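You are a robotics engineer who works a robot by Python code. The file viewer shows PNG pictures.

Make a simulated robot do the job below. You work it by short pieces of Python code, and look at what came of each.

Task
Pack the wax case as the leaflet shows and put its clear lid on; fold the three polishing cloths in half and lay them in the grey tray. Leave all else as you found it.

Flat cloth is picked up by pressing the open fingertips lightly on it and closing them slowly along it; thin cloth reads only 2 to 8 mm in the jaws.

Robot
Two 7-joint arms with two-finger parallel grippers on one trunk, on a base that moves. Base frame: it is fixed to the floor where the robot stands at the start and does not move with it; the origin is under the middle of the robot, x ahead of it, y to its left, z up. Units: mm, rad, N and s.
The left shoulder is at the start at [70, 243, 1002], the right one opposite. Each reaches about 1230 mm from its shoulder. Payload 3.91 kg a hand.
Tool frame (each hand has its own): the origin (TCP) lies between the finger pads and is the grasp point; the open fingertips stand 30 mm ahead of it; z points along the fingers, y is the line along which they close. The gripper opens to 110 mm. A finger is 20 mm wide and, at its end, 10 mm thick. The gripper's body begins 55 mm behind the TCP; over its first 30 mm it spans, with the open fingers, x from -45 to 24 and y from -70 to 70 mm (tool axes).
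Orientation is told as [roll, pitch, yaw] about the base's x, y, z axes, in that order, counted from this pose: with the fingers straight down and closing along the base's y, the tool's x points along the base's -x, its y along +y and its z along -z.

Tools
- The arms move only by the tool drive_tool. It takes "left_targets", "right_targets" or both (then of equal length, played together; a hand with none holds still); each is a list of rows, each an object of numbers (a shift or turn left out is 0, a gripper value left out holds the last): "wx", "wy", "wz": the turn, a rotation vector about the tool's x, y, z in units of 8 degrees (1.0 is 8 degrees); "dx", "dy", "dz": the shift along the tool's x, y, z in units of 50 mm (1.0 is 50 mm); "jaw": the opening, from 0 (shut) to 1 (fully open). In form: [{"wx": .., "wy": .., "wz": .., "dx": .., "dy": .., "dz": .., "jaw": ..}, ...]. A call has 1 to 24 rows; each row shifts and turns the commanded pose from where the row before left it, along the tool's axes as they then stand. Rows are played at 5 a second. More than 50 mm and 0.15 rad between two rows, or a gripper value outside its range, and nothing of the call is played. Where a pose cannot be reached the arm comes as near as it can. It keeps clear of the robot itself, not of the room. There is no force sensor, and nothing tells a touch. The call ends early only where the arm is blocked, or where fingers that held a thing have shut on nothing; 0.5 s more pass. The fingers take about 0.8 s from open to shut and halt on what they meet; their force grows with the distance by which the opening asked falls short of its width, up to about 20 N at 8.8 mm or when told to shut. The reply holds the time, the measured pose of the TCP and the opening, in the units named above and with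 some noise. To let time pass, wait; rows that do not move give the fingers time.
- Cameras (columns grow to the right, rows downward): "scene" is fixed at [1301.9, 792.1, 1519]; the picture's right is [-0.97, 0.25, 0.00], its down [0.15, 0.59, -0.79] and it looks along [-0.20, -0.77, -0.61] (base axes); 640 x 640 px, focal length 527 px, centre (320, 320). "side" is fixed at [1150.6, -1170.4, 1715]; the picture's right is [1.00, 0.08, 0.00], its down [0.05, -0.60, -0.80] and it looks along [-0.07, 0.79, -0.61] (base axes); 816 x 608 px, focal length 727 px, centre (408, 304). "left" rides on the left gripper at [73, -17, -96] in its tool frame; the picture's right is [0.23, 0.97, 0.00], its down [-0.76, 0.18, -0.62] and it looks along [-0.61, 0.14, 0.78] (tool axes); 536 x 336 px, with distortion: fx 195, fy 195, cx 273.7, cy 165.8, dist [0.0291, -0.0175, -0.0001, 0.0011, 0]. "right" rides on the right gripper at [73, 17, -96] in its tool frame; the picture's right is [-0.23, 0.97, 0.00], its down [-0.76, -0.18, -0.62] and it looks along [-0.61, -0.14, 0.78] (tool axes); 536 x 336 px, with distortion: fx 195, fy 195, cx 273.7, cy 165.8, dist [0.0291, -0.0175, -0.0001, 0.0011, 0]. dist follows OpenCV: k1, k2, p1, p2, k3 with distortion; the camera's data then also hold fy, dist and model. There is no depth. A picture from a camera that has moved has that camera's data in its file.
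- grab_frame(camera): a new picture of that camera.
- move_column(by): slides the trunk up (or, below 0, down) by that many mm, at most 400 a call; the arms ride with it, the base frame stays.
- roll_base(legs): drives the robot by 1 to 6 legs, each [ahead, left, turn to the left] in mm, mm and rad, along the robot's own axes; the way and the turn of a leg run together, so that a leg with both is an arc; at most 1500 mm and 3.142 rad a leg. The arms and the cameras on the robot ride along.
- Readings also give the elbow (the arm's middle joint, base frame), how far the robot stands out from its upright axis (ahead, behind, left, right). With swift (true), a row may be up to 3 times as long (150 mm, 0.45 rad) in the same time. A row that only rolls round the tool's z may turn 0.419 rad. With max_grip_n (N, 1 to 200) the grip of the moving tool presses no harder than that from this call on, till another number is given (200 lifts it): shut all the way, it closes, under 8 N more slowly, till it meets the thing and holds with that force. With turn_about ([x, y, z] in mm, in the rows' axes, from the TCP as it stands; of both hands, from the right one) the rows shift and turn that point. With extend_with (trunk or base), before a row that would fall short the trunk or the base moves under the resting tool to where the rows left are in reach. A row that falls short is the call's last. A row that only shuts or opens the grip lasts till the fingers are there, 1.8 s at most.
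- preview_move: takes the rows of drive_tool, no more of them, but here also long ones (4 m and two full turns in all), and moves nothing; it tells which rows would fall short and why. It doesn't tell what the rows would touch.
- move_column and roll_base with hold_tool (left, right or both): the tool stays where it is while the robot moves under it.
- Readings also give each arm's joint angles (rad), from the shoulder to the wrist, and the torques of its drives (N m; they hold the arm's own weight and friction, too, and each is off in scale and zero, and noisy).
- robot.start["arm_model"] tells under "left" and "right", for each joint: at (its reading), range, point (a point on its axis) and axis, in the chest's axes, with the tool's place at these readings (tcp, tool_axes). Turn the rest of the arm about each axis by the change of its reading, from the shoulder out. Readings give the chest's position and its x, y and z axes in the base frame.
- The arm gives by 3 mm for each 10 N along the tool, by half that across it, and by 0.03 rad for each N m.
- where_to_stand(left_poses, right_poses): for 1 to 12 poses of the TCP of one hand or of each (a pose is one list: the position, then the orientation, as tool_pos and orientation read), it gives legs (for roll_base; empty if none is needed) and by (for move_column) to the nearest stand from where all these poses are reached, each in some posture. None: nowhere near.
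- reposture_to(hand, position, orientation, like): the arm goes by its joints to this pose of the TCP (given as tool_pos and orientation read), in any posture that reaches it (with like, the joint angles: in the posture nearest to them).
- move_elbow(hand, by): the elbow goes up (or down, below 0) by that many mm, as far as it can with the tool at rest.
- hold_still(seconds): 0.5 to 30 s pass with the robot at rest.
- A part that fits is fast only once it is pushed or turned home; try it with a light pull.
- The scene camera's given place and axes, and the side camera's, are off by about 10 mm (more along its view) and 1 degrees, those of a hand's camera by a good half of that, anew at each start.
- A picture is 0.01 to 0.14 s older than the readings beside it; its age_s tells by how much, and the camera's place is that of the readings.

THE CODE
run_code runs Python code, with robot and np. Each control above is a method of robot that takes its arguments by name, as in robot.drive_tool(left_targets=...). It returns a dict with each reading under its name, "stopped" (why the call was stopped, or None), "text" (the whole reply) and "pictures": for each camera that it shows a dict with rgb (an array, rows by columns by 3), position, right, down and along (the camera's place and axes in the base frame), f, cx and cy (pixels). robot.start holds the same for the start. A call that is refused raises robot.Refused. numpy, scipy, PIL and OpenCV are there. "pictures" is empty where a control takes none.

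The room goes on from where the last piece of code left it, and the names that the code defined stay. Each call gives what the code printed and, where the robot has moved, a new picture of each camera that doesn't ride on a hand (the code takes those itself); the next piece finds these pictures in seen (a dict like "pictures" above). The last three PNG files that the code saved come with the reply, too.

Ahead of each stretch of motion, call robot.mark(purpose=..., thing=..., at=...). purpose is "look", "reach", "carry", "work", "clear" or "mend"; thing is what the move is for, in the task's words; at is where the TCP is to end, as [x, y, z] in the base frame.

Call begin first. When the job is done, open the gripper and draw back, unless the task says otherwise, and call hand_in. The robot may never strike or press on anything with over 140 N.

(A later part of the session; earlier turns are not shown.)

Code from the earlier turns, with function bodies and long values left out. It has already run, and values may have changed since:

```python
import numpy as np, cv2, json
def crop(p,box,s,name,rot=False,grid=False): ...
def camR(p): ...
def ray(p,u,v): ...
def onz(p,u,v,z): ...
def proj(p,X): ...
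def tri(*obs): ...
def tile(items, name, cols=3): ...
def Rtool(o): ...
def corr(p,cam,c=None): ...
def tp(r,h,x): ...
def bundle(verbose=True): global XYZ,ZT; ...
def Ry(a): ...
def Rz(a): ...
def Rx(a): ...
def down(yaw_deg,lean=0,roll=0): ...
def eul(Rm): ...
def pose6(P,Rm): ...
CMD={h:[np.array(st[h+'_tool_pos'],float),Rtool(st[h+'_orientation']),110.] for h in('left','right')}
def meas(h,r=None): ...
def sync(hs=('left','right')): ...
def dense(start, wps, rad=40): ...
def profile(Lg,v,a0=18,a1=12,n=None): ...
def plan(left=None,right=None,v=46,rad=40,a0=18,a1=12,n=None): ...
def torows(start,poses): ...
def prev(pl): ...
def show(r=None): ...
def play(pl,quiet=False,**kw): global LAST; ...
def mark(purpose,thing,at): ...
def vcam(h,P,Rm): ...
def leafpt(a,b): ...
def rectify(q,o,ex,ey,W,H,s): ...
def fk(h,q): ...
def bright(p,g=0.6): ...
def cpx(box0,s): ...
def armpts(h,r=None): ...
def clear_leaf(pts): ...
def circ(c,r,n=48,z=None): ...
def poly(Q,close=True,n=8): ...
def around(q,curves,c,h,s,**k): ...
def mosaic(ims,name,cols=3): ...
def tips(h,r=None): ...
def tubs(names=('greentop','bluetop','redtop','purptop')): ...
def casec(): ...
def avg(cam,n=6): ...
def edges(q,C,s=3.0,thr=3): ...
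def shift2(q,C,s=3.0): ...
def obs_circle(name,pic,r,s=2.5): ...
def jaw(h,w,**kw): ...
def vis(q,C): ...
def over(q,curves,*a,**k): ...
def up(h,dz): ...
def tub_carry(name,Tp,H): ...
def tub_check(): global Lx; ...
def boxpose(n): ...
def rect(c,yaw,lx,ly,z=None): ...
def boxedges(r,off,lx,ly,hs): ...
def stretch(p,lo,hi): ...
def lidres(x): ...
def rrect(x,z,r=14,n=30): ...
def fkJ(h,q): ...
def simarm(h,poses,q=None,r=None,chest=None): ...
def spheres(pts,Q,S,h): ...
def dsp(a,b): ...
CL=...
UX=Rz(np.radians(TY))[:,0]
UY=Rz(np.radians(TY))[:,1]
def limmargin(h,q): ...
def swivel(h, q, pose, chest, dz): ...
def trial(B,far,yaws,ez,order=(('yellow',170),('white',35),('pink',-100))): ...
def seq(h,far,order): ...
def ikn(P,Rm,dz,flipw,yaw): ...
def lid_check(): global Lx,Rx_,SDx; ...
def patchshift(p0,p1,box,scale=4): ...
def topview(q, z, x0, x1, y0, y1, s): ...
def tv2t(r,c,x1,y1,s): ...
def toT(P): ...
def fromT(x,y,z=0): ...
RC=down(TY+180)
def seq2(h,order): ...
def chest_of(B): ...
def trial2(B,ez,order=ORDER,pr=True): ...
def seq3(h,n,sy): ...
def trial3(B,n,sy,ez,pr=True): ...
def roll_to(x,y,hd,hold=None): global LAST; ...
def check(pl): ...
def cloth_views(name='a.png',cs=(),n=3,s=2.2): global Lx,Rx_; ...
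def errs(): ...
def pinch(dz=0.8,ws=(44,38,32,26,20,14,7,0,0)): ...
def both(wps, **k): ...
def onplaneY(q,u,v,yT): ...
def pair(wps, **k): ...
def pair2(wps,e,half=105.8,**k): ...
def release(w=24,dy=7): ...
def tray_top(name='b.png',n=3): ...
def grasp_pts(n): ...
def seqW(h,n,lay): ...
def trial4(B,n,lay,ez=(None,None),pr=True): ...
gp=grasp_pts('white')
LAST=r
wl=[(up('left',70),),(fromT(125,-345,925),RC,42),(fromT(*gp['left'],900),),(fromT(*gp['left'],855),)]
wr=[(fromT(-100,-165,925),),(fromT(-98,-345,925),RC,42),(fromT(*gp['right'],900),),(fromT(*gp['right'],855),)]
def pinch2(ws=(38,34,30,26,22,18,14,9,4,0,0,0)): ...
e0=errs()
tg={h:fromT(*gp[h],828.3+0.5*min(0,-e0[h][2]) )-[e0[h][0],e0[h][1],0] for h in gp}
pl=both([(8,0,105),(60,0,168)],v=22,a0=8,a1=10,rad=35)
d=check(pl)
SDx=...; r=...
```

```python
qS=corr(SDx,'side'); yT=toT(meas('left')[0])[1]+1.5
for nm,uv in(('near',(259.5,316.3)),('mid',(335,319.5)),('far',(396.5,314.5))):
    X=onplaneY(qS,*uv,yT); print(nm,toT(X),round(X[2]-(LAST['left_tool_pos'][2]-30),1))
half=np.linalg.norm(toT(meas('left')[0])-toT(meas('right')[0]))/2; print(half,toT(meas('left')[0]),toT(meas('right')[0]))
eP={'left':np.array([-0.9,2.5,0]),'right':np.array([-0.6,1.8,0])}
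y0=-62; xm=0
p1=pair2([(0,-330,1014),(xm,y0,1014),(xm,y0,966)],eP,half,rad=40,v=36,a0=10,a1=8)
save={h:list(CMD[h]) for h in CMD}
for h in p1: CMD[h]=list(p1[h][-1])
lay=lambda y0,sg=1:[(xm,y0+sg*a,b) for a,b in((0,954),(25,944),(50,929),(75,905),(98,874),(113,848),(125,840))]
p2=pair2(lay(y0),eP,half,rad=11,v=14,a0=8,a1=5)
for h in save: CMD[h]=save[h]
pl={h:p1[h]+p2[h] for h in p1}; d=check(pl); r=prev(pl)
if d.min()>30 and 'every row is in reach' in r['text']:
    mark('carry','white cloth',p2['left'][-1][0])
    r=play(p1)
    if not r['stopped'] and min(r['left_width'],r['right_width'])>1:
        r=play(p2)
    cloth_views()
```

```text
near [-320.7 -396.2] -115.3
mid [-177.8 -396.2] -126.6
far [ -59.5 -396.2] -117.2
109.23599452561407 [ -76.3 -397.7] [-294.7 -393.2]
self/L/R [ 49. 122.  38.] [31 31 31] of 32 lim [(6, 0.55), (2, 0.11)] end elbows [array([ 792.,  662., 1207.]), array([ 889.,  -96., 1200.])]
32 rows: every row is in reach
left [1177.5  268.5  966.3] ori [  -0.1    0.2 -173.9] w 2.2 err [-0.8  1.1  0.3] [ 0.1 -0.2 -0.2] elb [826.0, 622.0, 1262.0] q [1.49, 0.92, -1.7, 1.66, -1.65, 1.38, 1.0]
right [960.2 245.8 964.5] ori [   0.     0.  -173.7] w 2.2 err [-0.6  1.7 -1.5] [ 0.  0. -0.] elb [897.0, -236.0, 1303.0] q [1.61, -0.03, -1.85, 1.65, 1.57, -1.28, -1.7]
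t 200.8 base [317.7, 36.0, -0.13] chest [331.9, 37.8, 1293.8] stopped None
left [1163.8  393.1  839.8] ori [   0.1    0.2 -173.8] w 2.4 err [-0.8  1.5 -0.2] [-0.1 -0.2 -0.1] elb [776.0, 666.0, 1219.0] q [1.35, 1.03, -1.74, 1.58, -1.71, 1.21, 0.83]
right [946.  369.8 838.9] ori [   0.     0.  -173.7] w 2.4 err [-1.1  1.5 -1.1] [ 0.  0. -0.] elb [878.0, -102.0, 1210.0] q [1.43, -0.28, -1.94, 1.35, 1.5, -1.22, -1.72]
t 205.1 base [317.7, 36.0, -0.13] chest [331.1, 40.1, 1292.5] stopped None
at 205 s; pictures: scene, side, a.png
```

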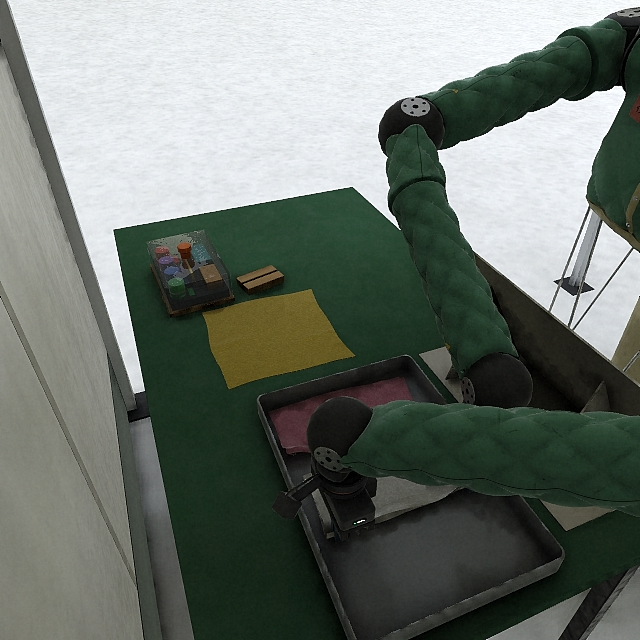

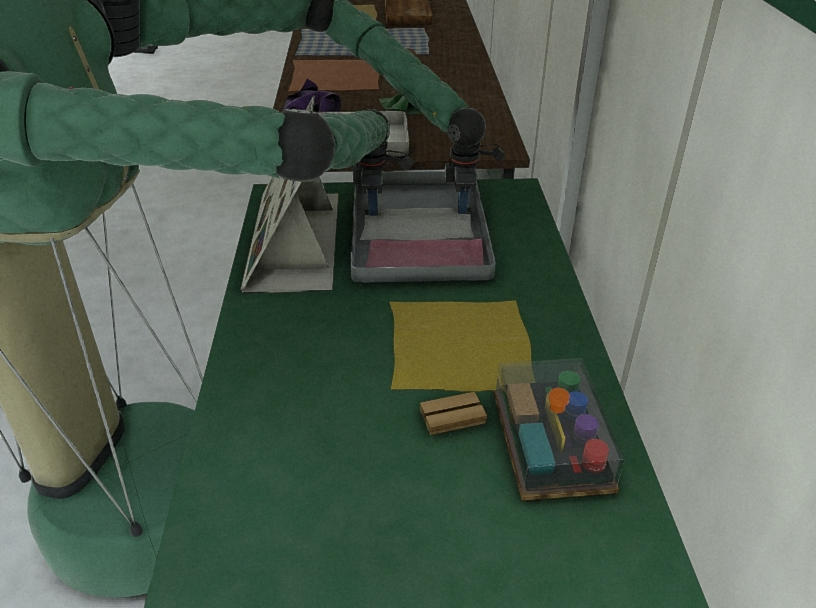

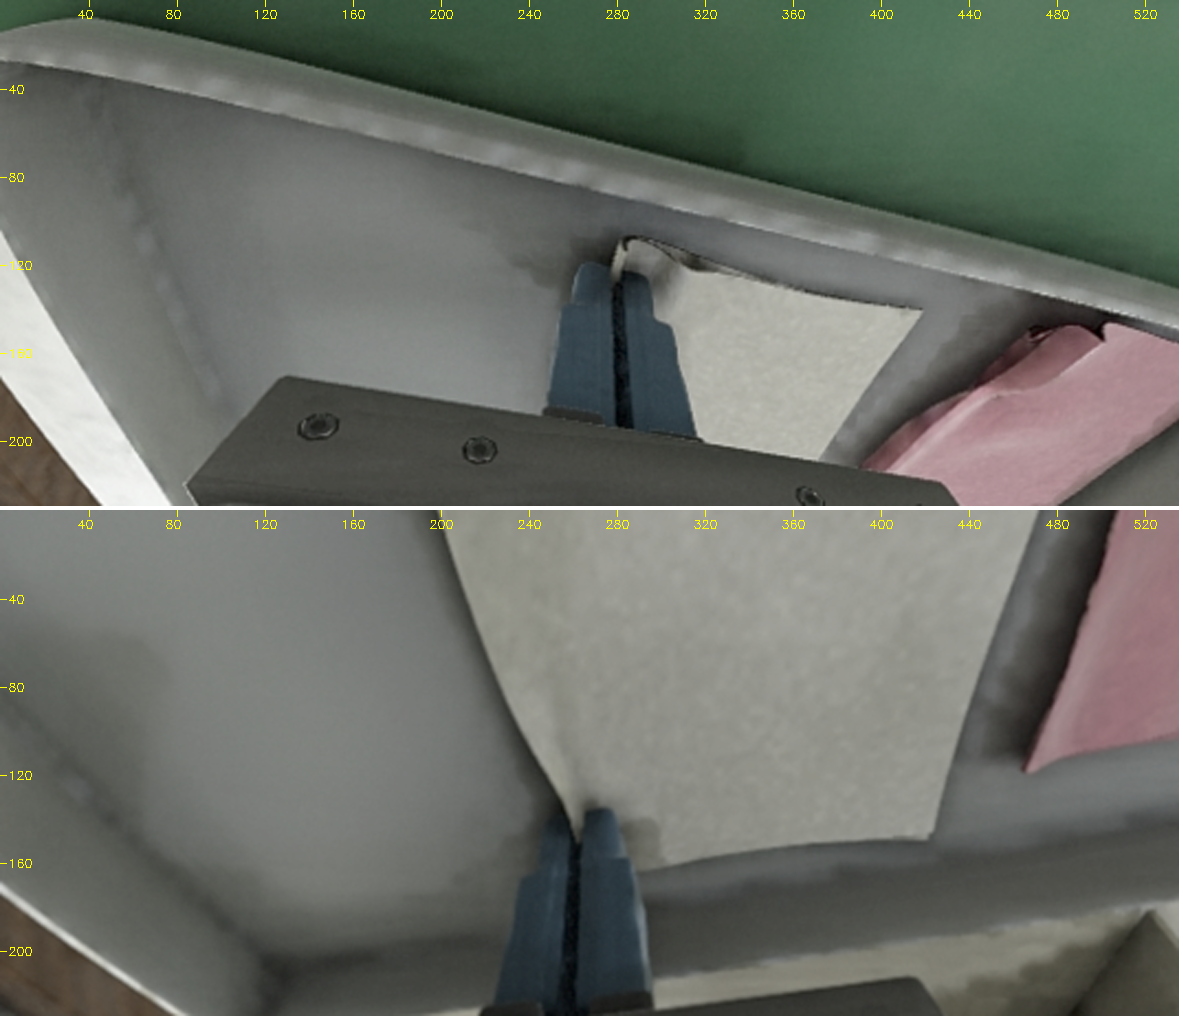

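```python
mark('clear','white cloth',up('left',75))
release(22,6)
r=play(plan(**{h:[(up(h,40),),(up(h,85)-UY*110+UX*25,None,42)] for h in('left','right')},v=32,a0=10,a1=14,rad=25))
tray_top('top3.png')
def seqW(h,n,lay):
    sg=1 if h=='left' else -1; g=grasp_pts(n)[h]; hf=109.5
    return [fromT(*g,930),fromT(*g,828),fromT(*g,945),fromT(sg*hf+40,-290,1012)]+[fromT(sg*hf,y,z) for y,z in lay]
layY=[(203,1012),(203,954),(128,905),(80,840),(80,920)]
res=[(trial4(B,'yellow',layY,pr=False),B) for B in[(x,y,hd,1291.7) for x in(320,350,380,410) for y in(36,100,160,220,280) for hd in(-12,-7.45,-3,2)]]
for sc,B in sorted(res,key=lambda t:-t[0])[:8]: trial4(B,'yellow',layY)
trial4((317.7,36,-7.45,1291.7),'yellow',layY)
```

```text
left [1200.   292.7  928.9] ori [   0.2    0.  -173.8] w 42.5 err [-0.8  1.7 -0.1] [-0.2 -0.  -0.1] elb [827.0, 618.0, 1246.0] q [1.45, 0.91, -1.7, 1.58, -1.66, 1.33, 0.92]
right [982.6 269.5 927.5] ori [   0.1   -0.1 -173.7] w 40.3 err [-0.8  1.8 -1.5] [-0.1  0.1 -0. ] elb [897.0, -205.0, 1276.0] q [1.56, -0.09, -1.88, 1.54, 1.56, -1.26, -1.75]
t 208.7 base [317.7, 36.0, -0.13] chest [332.3, 37.7, 1293.6] stopped None
yellow (410, 220, -7.45, 1291.7) (None, None) score 62 self/L/R [64. 75. 80.] [0 1 8] lim [(2, 0.35), (2, 0.21)] q4 0.86
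yellow (410, 160, -3, 1291.7) (None, None) score 57 self/L/R [57. 69. 80.] [4 1 8] lim [(2, 0.37), (2, 0.18)] q4 0.93
yellow (380, 220, -12, 1291.7) (None, None) score 55 self/L/R [64. 71. 73.] [0 1 7] lim [(2, 0.43), (2, 0.14)] q4 0.84
yellow (410, 160, 2, 1291.7) (None, None) score 53 self/L/R [55. 59. 80.] [4 1 8] lim [(2, 0.24), (2, 0.27)] q4 0.82
yellow (410, 220, -12, 1291.7) (None, None) score 53 self/L/R [64. 82. 80.] [0 1 8] lim [(2, 0.47), (2, 0.13)] q4 0.96
yellow (380, 160, -3, 1291.7) (None, None) score 49 self/L/R [51. 60. 80.] [4 1 8] lim [(2, 0.32), (2, 0.19)] q4 0.79
yellow (380, 160, -7.45, 1291.7) (None, None) score 45 self/L/R [53. 67. 79.] [4 1 7] lim [(2, 0.44), (2, 0.11)] q4 0.90
yellow (410, 280, -12, 1291.7) (None, None) score 45 self/L/R [64. 79. 80.] [0 1 8] lim [(2, 0.34), (2, 0.24)] q4 0.77
yellow (317.7, 36, -7.45, 1291.7) (None, None) score -51 self/L/R [ 7. 57. 41.] [4 1 7] lim [(6, 0.56), (2, -0.13)] q4 0.89
at 209 s; pictures: scene, side, top3.png
```

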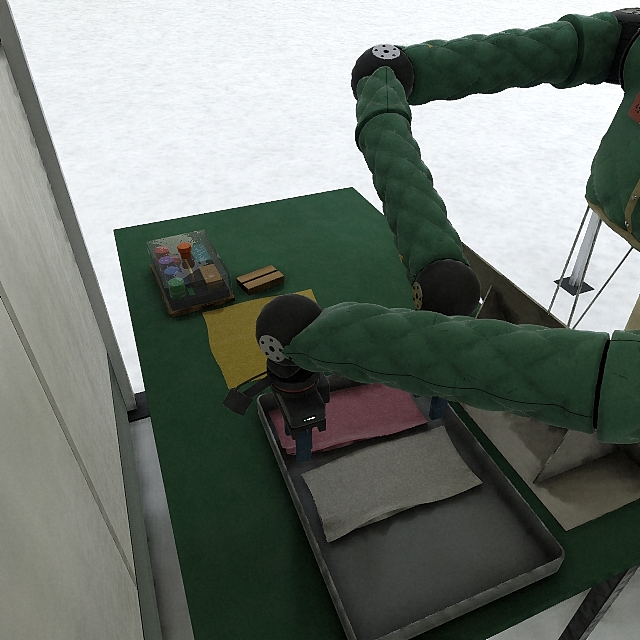

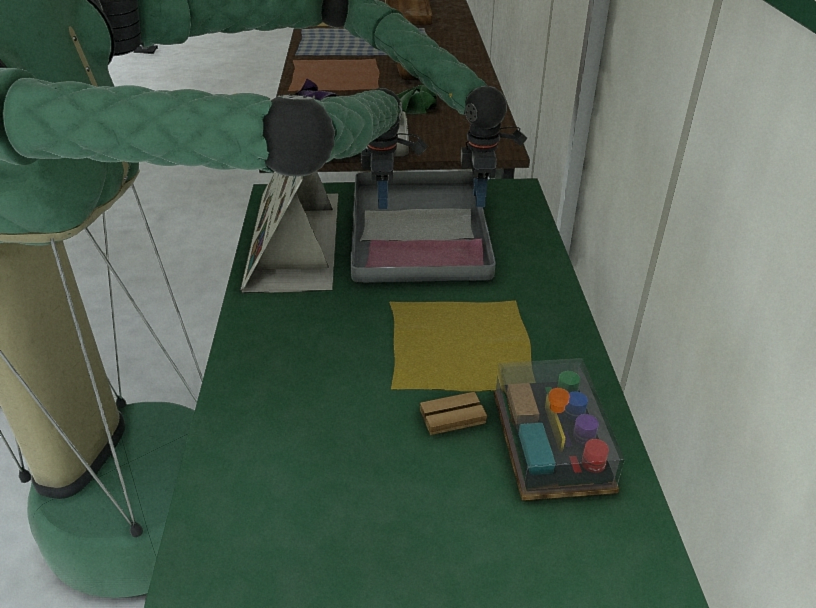

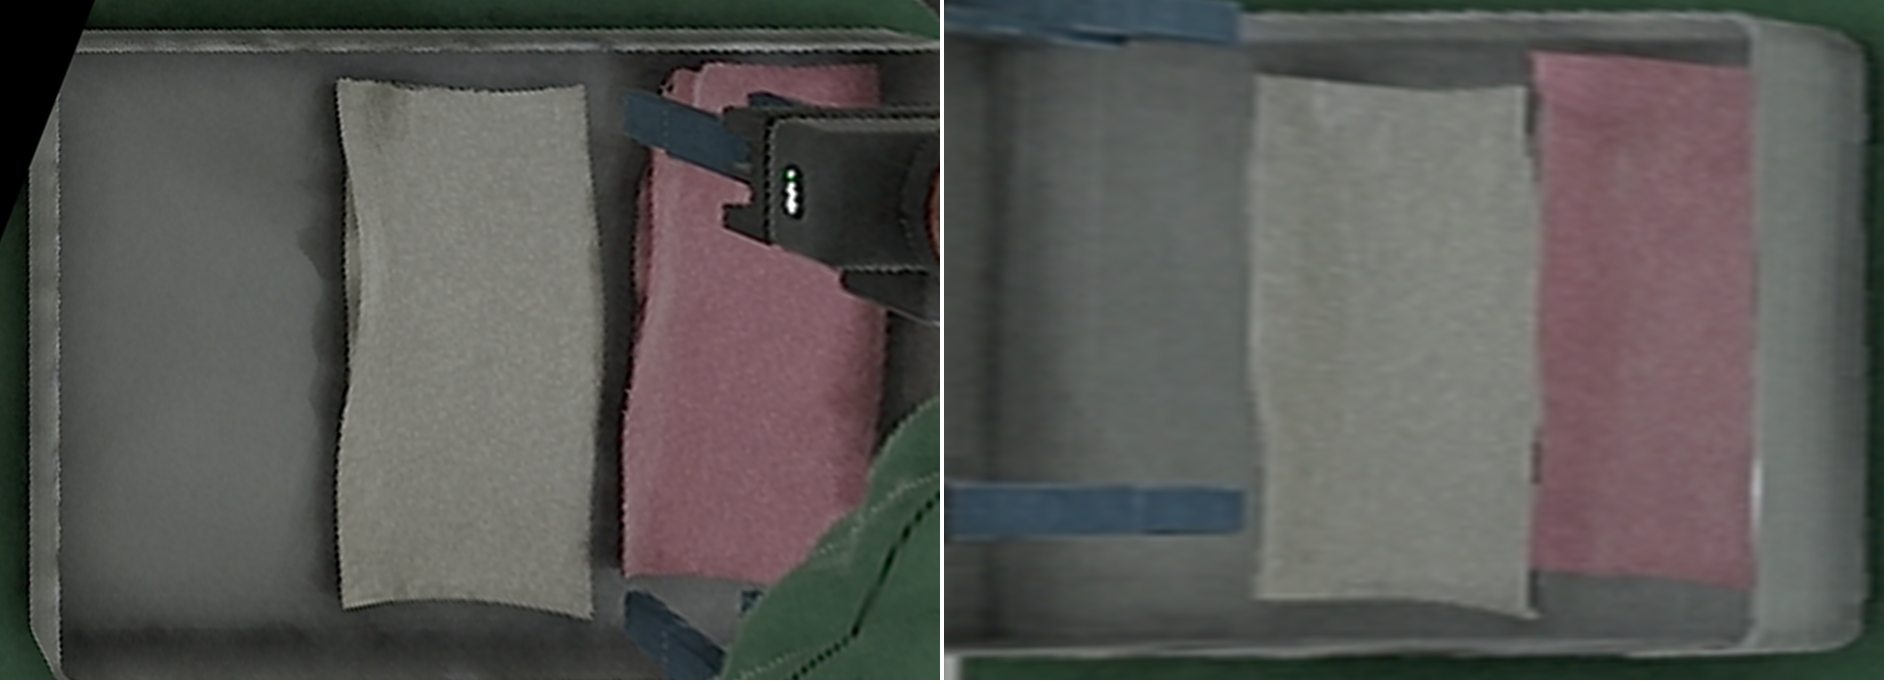

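```python
trial4((382,195,-6,1291.7),'yellow',layY)
gp=grasp_pts('yellow')
mark('reach','yellow cloth',fromT(*gp['left'],828))
r=roll_to(382,192,-6,'both')
if not r['stopped']:
    pl=plan(**{h:[(fromT(gp[h][0],gp[h][1]+15,920),RC,42),(fromT(*gp[h],855),)] for h in('left','right')},rad=40); d=check(pl); r=prev(pl)
    if d.min()>30 and 'every row is in reach' in r['text']:
        r=play(pl)
        cloth_views(cs=[poly(CL['yellow'],n=30),poly([fromT(*gp['left'],800.4),fromT(*gp['right'],800.4)],False,30)])
```

```text
yellow (382, 195, -6, 1291.7) (None, None) score 45 self/L/R [62. 62. 80.] [4 1 8] lim [(2, 0.33), (2, 0.2)] q4 0.77
left [1200.3  295.9  929.2] ori [   0.3    0.  -173.4] w 42.5 err [-0.5  4.9  0.2] [-0.3 -0.   0.3] elb [935.0, 713.0, 1238.0] q [1.45, 0.73, -1.72, 1.71, -1.7, 1.35, 1.22]
right [982.5 272.9 927.8] ori [   0.     0.1 -173.7] w 40.3 err [-0.9  5.2 -1.2] [ 0.  -0.1 -0. ] elb [949.0, -197.0, 1300.0] q [1.61, 0.22, -1.94, 1.92, 1.47, -1.22, -1.64]
t 213.0 base [381.6, 189.7, -0.105] chest [396.6, 194.8, 1291.8] stopped None
self/L/R [ 64.  74. 108.] [11 11  0] of 12 lim [(2, 0.35), (3, 0.47)] end elbows [array([1005.,  313., 1160.]), array([ 805., -451., 1281.])]
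12 rows: every row is in reach
left [1282.6  -83.5  854.6] ori [   0.1    0.1 -173.9] w 42.5 err [ 0.2 -1.9 -0.4] [-0.1 -0.1 -0.2] elb [997.0, 324.0, 1173.0] q [1.36, -0.02, -1.7, 0.9, -1.67, 1.33, 1.16]
right [1064.3 -101.4  854.4] ori [  -0.1    0.1 -173.7] w 40.3 err [-0.   0.7 -0.6] [ 0.1 -0.1 -0. ] elb [793.0, -455.0, 1288.0] q [1.61, 0.78, -2.1, 1.89, 1.42, -1.09, -2.22]
t 216.5 base [381.6, 189.6, -0.105] chest [396.6, 187.2, 1289.5] stopped None
at 217 s; pictures: scene, side, a.png
```

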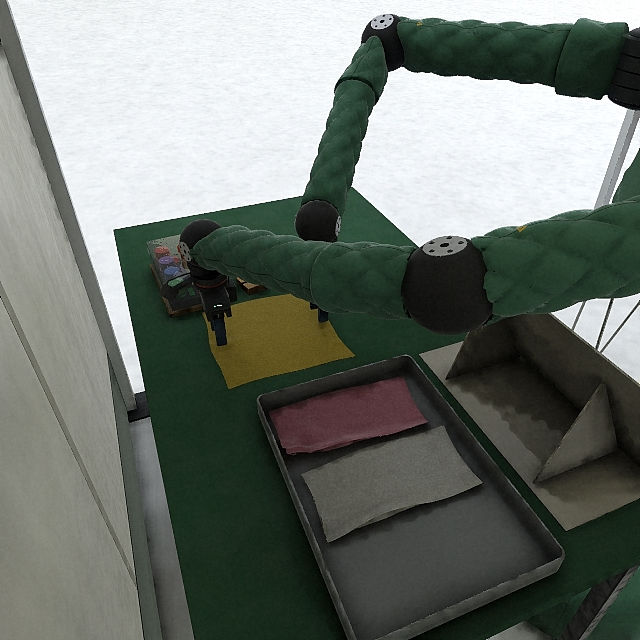

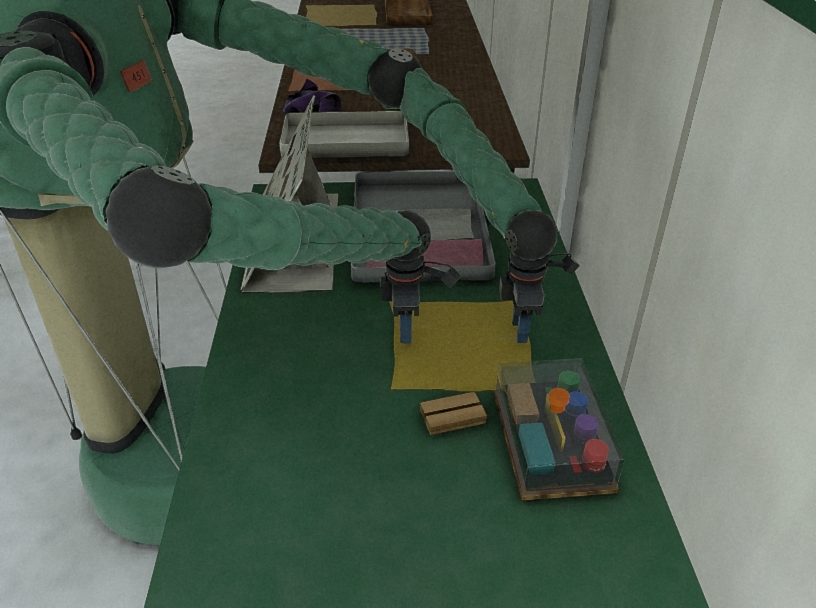

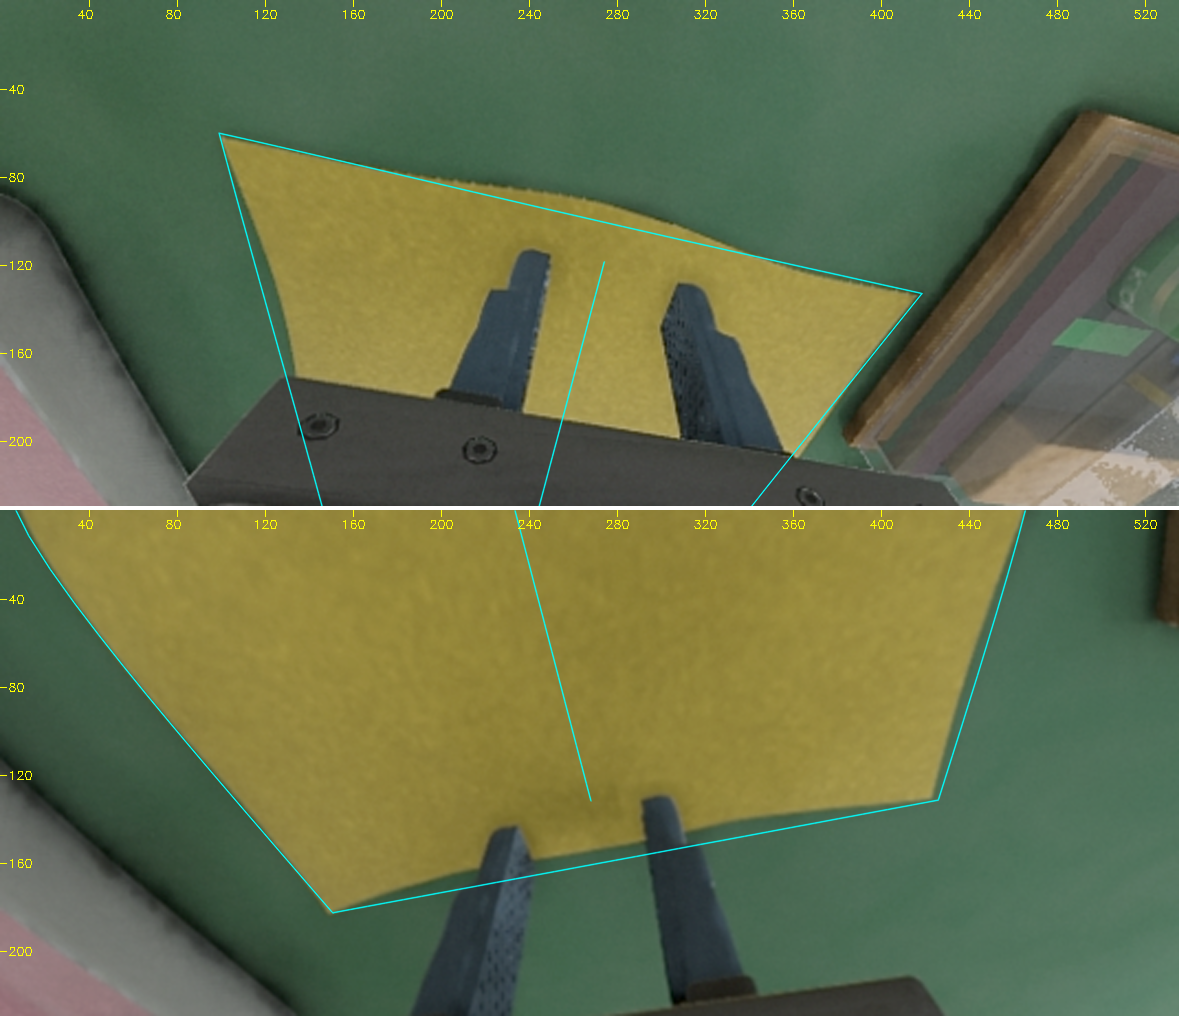

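```python
e0=errs()
tg={h:fromT(gp[h][0],gp[h][1]+(0.8 if h=='right' else 0),828.4)-[e0[h][0],e0[h][1],0] for h in gp}
r=play(plan(left=[(tg['left'],)],right=[(tg['right'],)],v=12,a0=10,a1=4))
if min(v[2] for v in errs().values())>1.2:
    mark('work','yellow cloth',CMD['left'][0])
    r=pinch2(ws=(36,31,26,21,15,9,0,0))
cloth_views()
```

```text
left [1281.9  -81.4  831.6] ori [   0.2    0.2 -173.9] w 42.2 err [-0.2 -1.8  3.2] [-0.2 -0.3 -0.2] elb [993.0, 320.0, 1160.0] q [1.34, -0.03, -1.71, 0.87, -1.68, 1.31, 1.14]
right [1064.7 -101.   831.7] ori [   0.     0.1 -173.7] w 40.3 err [0.5 1.1 3.3] [ 0.  -0.1 -0. ] elb [798.0, -450.0, 1275.0] q [1.58, 0.77, -2.1, 1.86, 1.4, -1.07, -2.22]
t 217.5 base [381.6, 189.6, -0.105] chest [395.4, 187.5, 1289.9] stopped None
left [1282.   -81.5  831.6] ori [  -0.1    0.4 -173.8] w 2.4 err [-0.1 -1.9  2.6] [ 0.2 -0.4 -0.1] elb [993.0, 319.0, 1160.0] q [1.34, -0.03, -1.71, 0.87, -1.68, 1.31, 1.15]
right [1065.5 -100.9  831.7] ori [   0.    -0.1 -173.8] w 2.6 err [1.3 1.2 2.7] [-0.   0.1 -0.1] elb [798.0, -450.0, 1274.0] q [1.58, 0.77, -2.1, 1.86, 1.4, -1.07, -2.22]
t 225.5 base [381.6, 189.6, -0.105] chest [394.9, 187.6, 1289.5] stopped None
at 226 s; pictures: scene, side, a.png
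```

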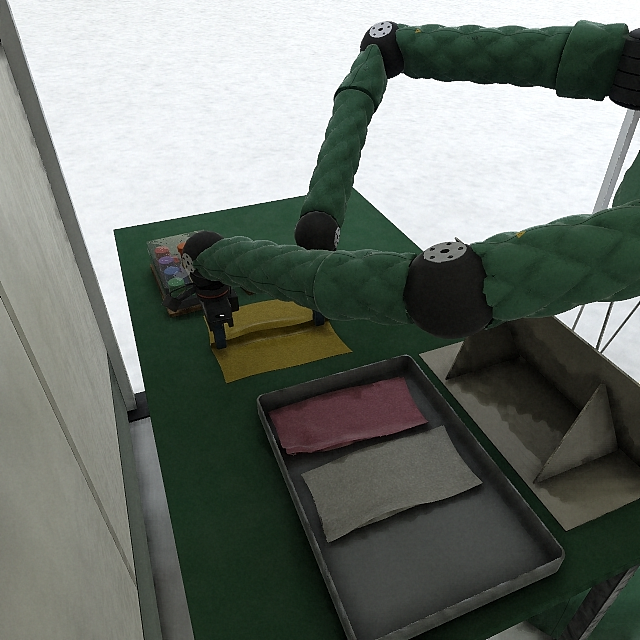

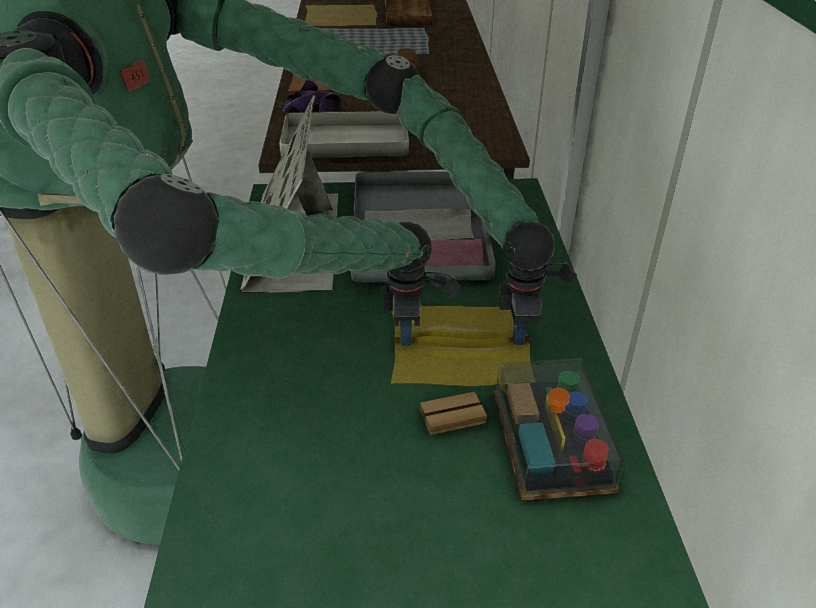

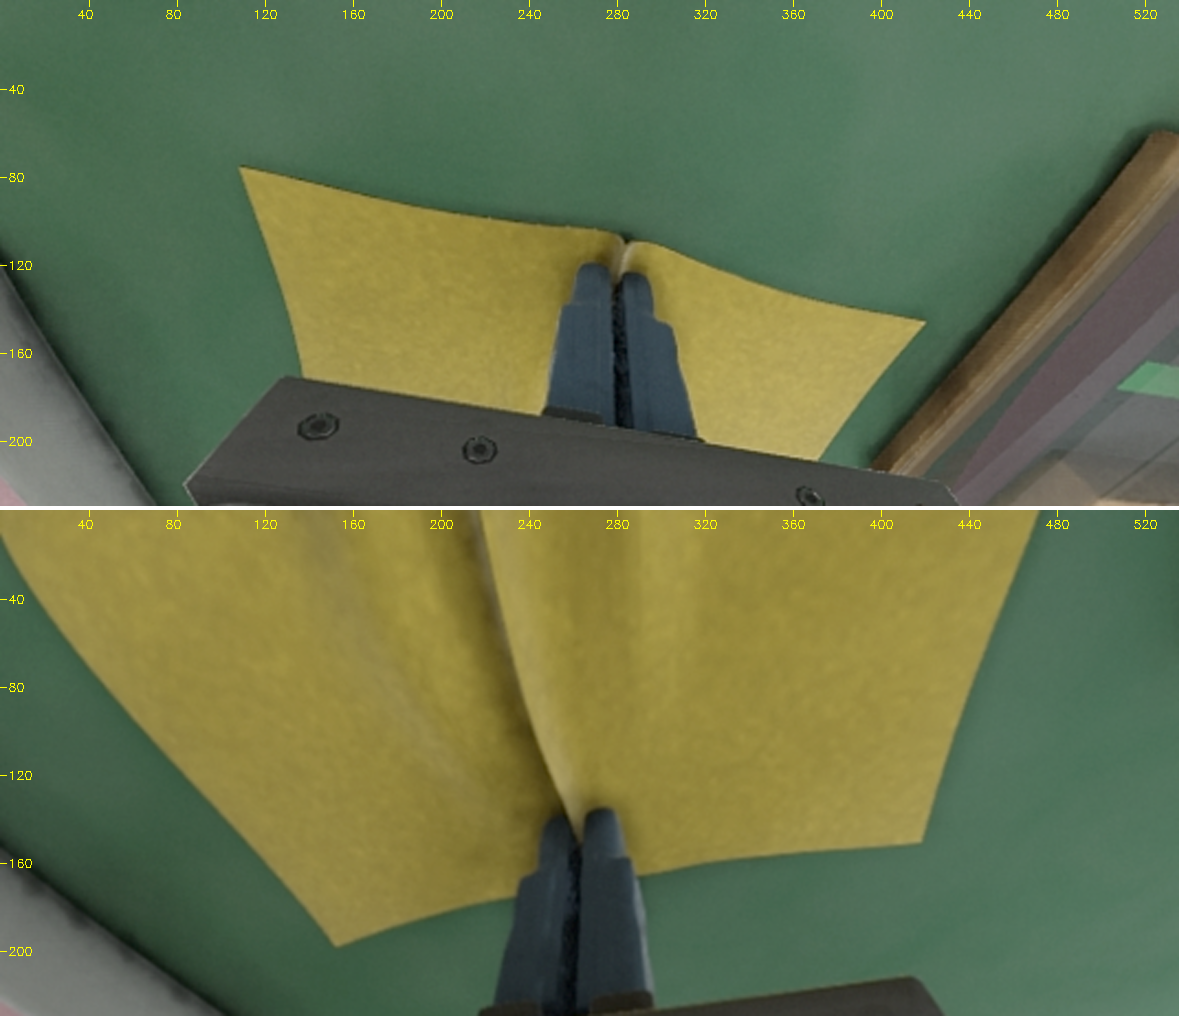

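```python
pl=both([(0,0,110),(-25,35,182)],v=22,a0=8,a1=10,rad=35); d=check(pl); r=prev(pl)
if d.min()>30 and 'every row is in reach' in r['text']:
    mark('work','yellow cloth',pl['left'][-1][0])
    r=play(pl)
    Lx=avg('left',3); Rx_=avg('right',3); SDx=avg('side',3); SCx=avg('scene',3)
    c_=(meas('left')[0]+meas('right')[0])/2-[0,0,90]
    mosaic([around(corr(SDx,'side'),[],c_,90,4,grid=20),around(corr(SCx,'scene'),[],c_,72,5,grid=20,g=0.6),over(Lx,[],(200,40,350,160),5,grid=20),over(Rx_,[],(180,0,340,170),4,grid=20)],'hang3.png',2)
```

```text
self/L/R [ 64.  67. 145.] [ 6  0 10] of 11 lim [(2, 0.36), (3, 0.47)] end elbows [array([1029.,  394., 1246.]), array([ 784., -470., 1350.])]
11 rows: every row is in reach
left [1252.8  -47.5 1010.7] ori [  -0.1    0.2 -173.8] w 2.4 err [-0.6  0.1 -0.3] [ 0.1 -0.2 -0.1] elb [1018.0, 404.0, 1259.0] q [1.51, 0.13, -1.64, 1.21, -1.61, 1.47, 1.3]
right [1035.1  -69.8 1011. ] ori [  -0.2   -0.1 -173.8] w 2.6 err [-0.4  0.2 -0. ] [ 0.2  0.1 -0.1] elb [769.0, -469.0, 1362.0] q [1.79, 0.83, -2.01, 2.06, 1.57, -1.26, -2.16]
t 228.9 base [381.6, 189.6, -0.105] chest [396.4, 188.0, 1291.5] stopped None
at 230 s; pictures: scene, side, hang3.png
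```

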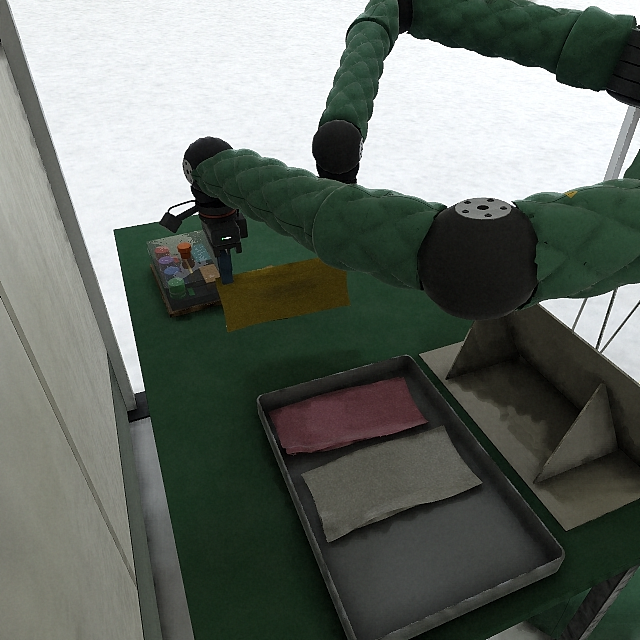

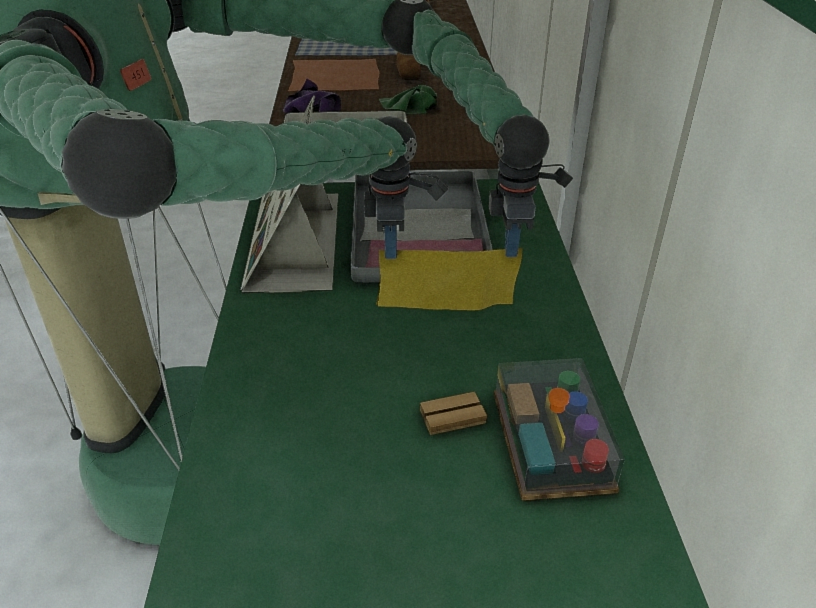

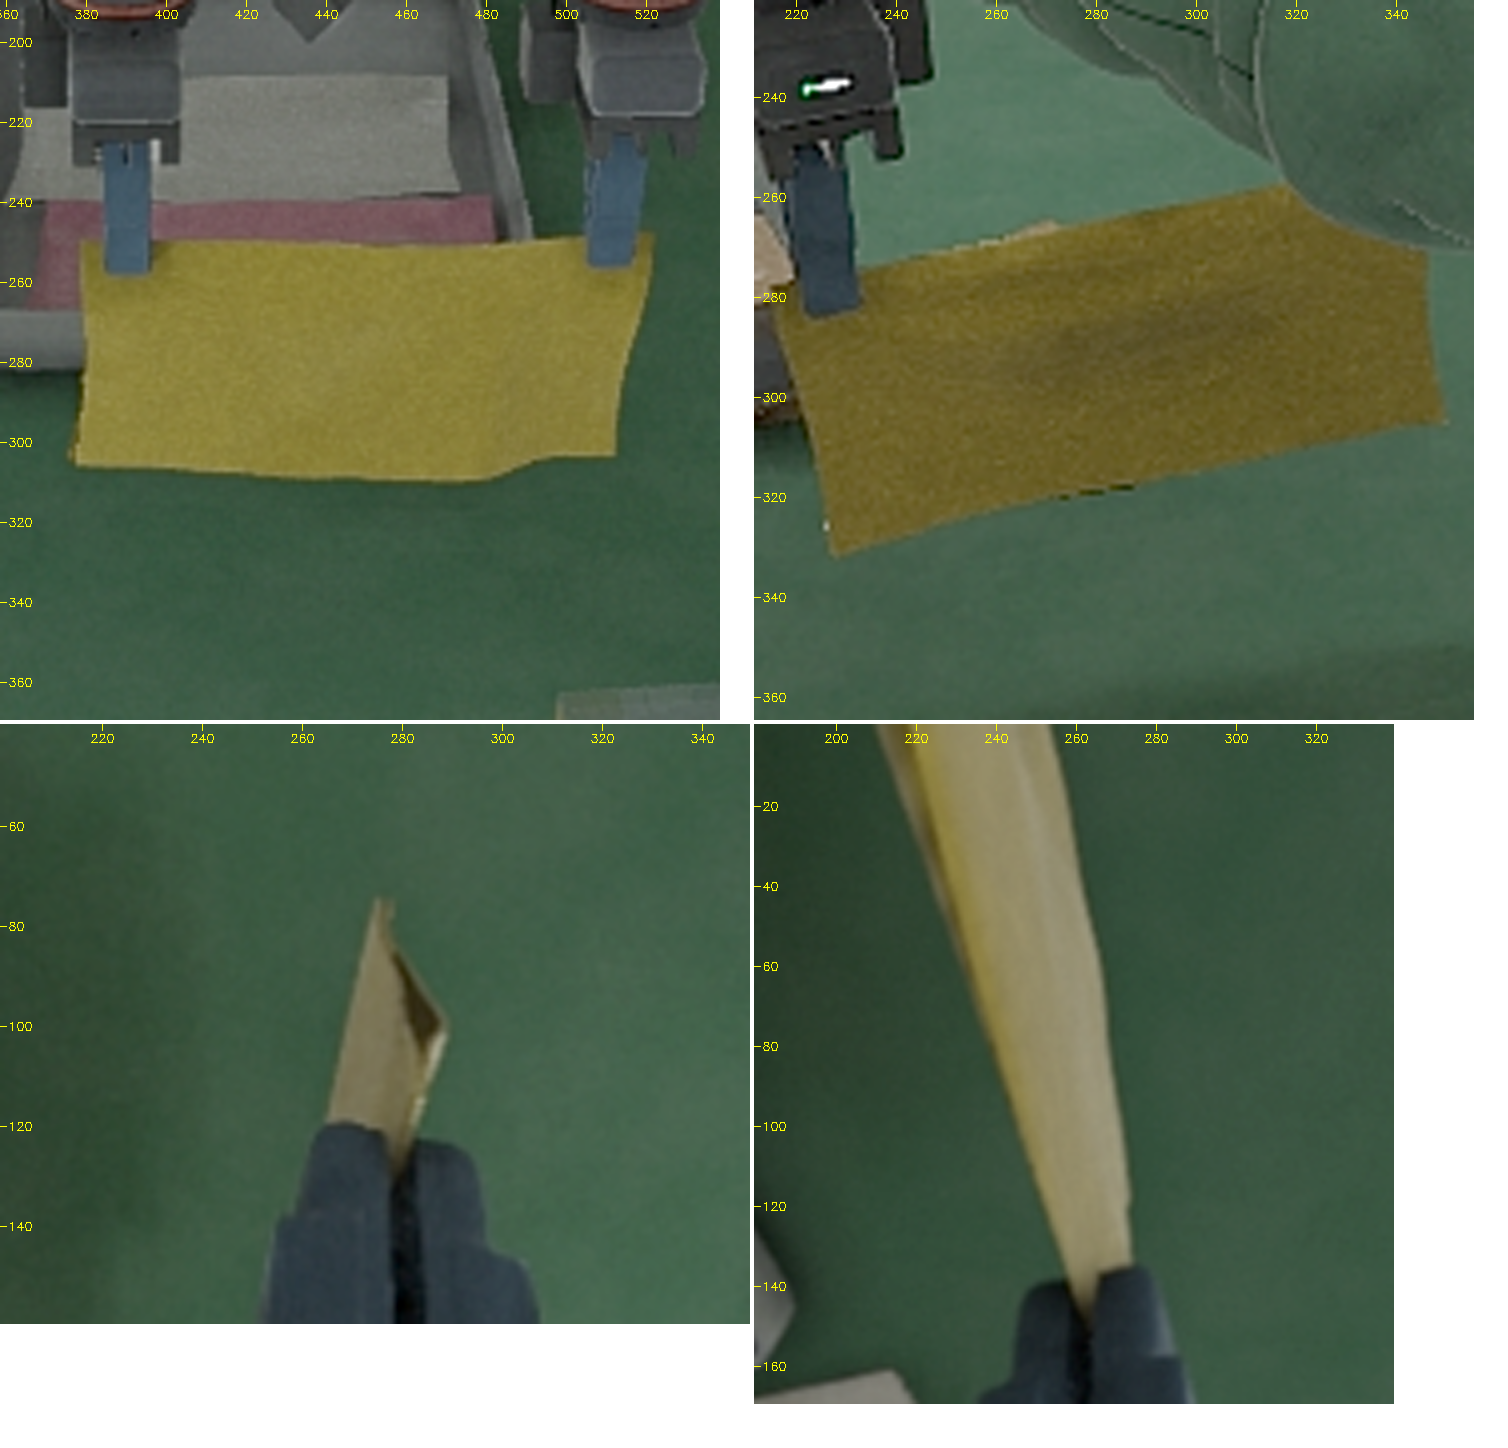

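```python
import inspect
print(meas('left')[0], meas('right')[0], toT(meas('left')[0]), toT(meas('right')[0]))
print(CMD)
tray_top('tray_before_yellow.png')
```

```text
[1252.8  -47.5 1010.7] [1035.1  -69.8 1011. ] [ 149.4 -385.7] [ -69.5 -384. ]
{'left': [array([1253.4,  -47.6, 1011. ]), array([[ 1. ,  0.1,  0. ],
       [ 0.1, -1. ,  0. ],
       [ 0. ,  0. , -1. ]]), np.float64(0.0)], 'right': [array([1035.5,  -70. , 1011. ]), array([[ 1. ,  0.1,  0. ],
       [ 0.1, -1. ,  0. ],
       [ 0. ,  0. , -1. ]]), np.float64(0.0)]}
at 230 s; pictures: tray_before_yellow.png
```

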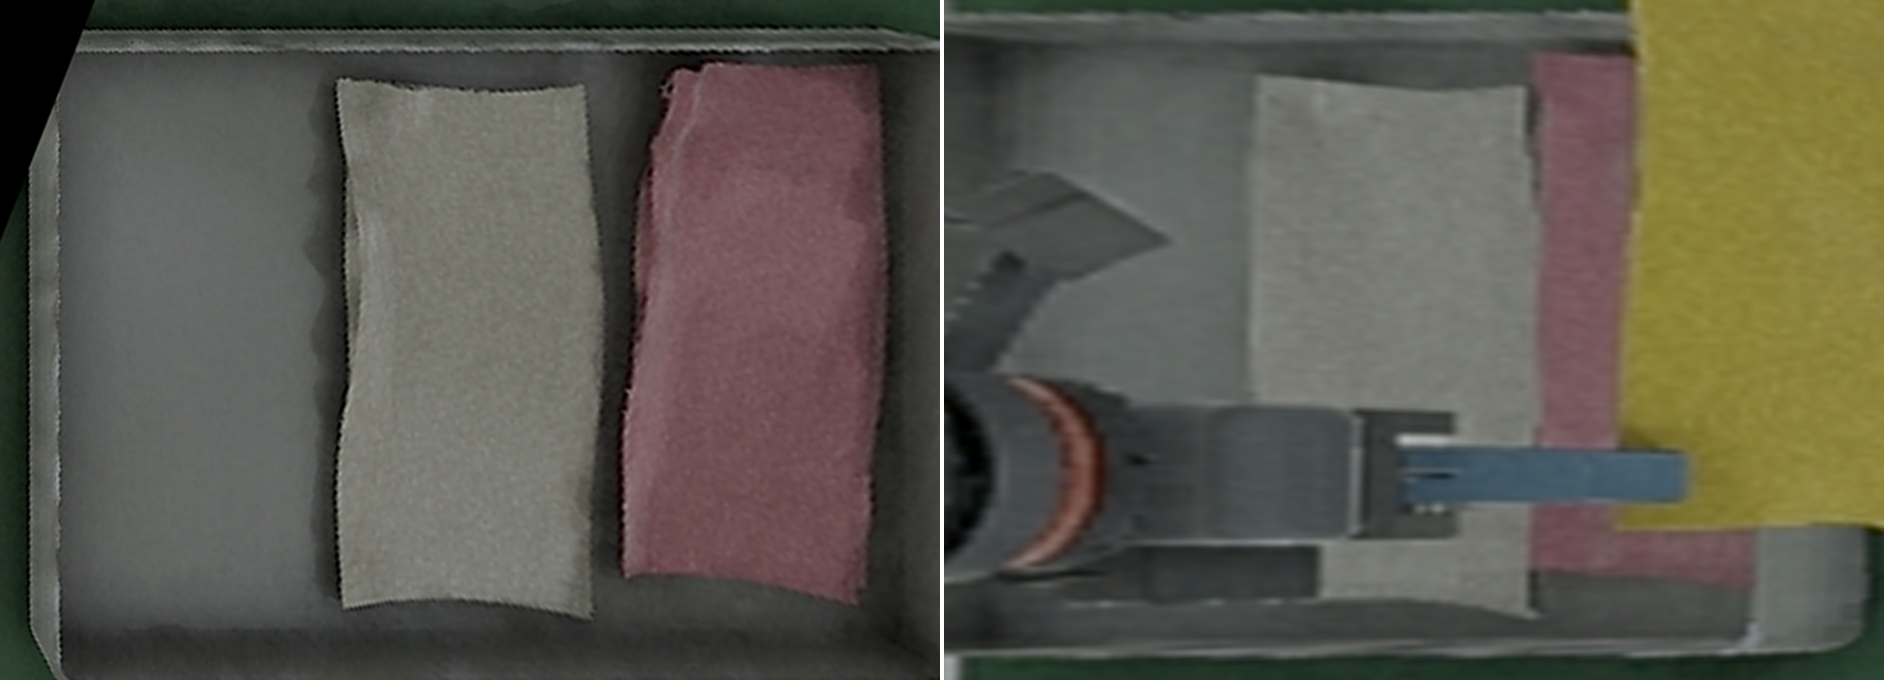

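```python
half=np.linalg.norm(toT(meas('left')[0])-toT(meas('right')[0]))/2
print(half)
eP={'left':np.array([-0.9,2.5,0]),'right':np.array([-0.6,1.8,0])}
p1=pair2([(10,-250,1014),(0,202,1014),(0,202,966)],eP,half,rad=40,v=36,a0=10,a1=8)
print(len(p1['left']))
check(p1); prev(p1)
```

```text
109.41958234246741
21
self/L/R [ 63. 137.  81.] [18  0 18] of 21 lim [(6, 0.54), (2, 0.2)] end elbows [array([ 802.,  867., 1256.]), array([ 974.,   30., 1300.])]
21 rows: every row is in reach
at 230 s; pictures: scene, side
```

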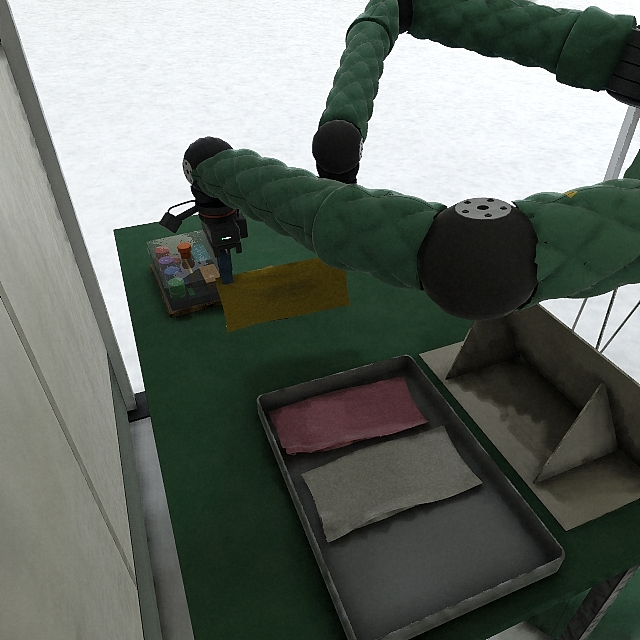

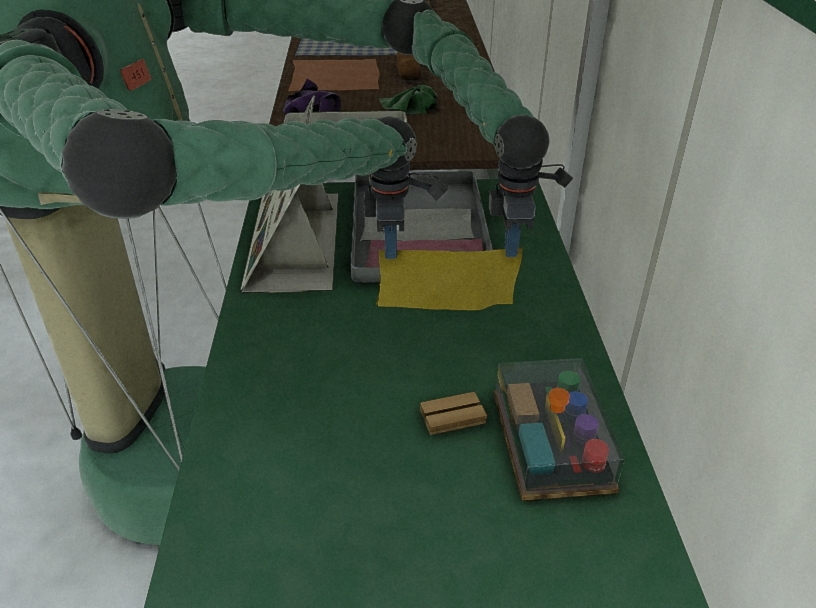

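```python
p1=pair2([(10,-250,1014),(0,200,1014),(0,200,966)],eP,half,rad=40,v=36,a0=10,a1=8)
mark('carry','yellow polishing cloth',fromT(-half,82,841))
r=play(p1)
print(errs(), toT(meas('left')[0]), toT(meas('right')[0]))
sc=avg('scene',3); sd=avg('side',3)
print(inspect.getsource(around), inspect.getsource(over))
```

```text
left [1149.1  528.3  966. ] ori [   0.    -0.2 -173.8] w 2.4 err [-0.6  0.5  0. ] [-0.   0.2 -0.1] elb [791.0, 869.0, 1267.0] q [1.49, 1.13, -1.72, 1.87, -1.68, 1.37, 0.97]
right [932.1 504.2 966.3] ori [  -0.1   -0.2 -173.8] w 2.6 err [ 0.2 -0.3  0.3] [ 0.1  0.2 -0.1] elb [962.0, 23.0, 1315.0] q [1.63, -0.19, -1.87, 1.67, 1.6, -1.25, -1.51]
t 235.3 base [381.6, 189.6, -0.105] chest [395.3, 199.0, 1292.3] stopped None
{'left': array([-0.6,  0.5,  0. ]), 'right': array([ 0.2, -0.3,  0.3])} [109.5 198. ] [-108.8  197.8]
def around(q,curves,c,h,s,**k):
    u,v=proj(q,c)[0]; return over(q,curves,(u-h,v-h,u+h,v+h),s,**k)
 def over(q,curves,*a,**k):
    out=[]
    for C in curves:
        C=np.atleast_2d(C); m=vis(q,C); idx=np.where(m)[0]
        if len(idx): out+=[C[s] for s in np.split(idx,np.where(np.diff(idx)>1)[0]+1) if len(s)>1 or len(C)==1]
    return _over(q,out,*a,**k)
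at 237 s; pictures: scene, side
```

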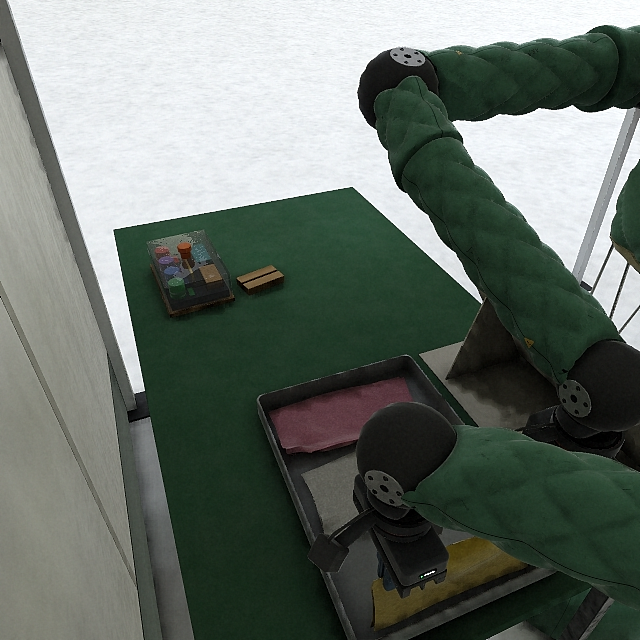

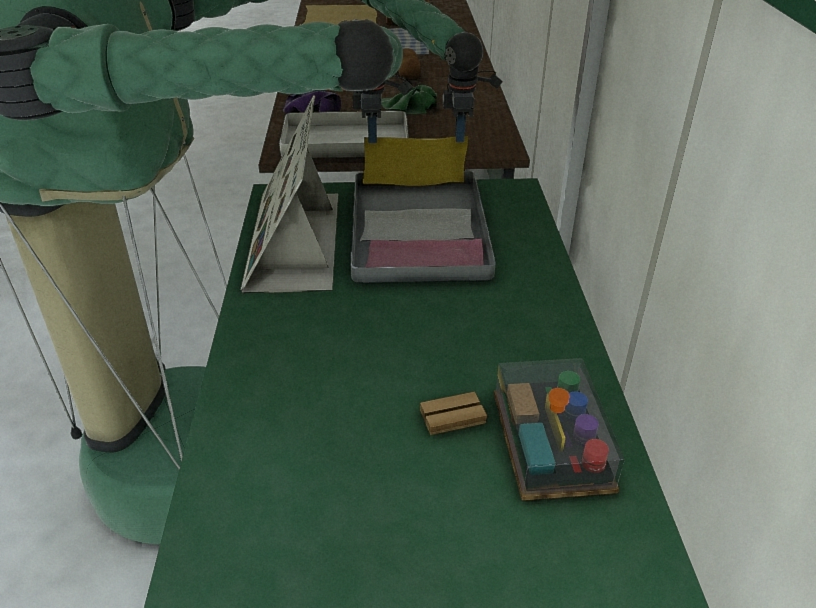

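```python
from PIL import Image
a=Image.fromarray(bright(sc,0.7)['rgb'].astype(np.uint8)).crop((330,500,580,640)).resize((1000,560),Image.LANCZOS)
b=Image.fromarray(bright(sd,0.7)['rgb'].astype(np.uint8)).crop((340,110,500,220)).resize((815,560),Image.LANCZOS)
hl=Image.fromarray(bright(avg('left',3),0.7)['rgb'].astype(np.uint8)).resize((900,564),Image.LANCZOS)
hr=Image.fromarray(bright(avg('right',3),0.7)['rgb'].astype(np.uint8)).resize((900,564),Image.LANCZOS)
W=Image.new('RGB',(1820,1130)); W.paste(a,(0,0)); W.paste(b,(1005,0)); W.paste(hl,(0,565)); W.paste(hr,(910,565)); W.save('yel_hang.png')
```

```text
at 237 s; pictures: yel_hang.png
```

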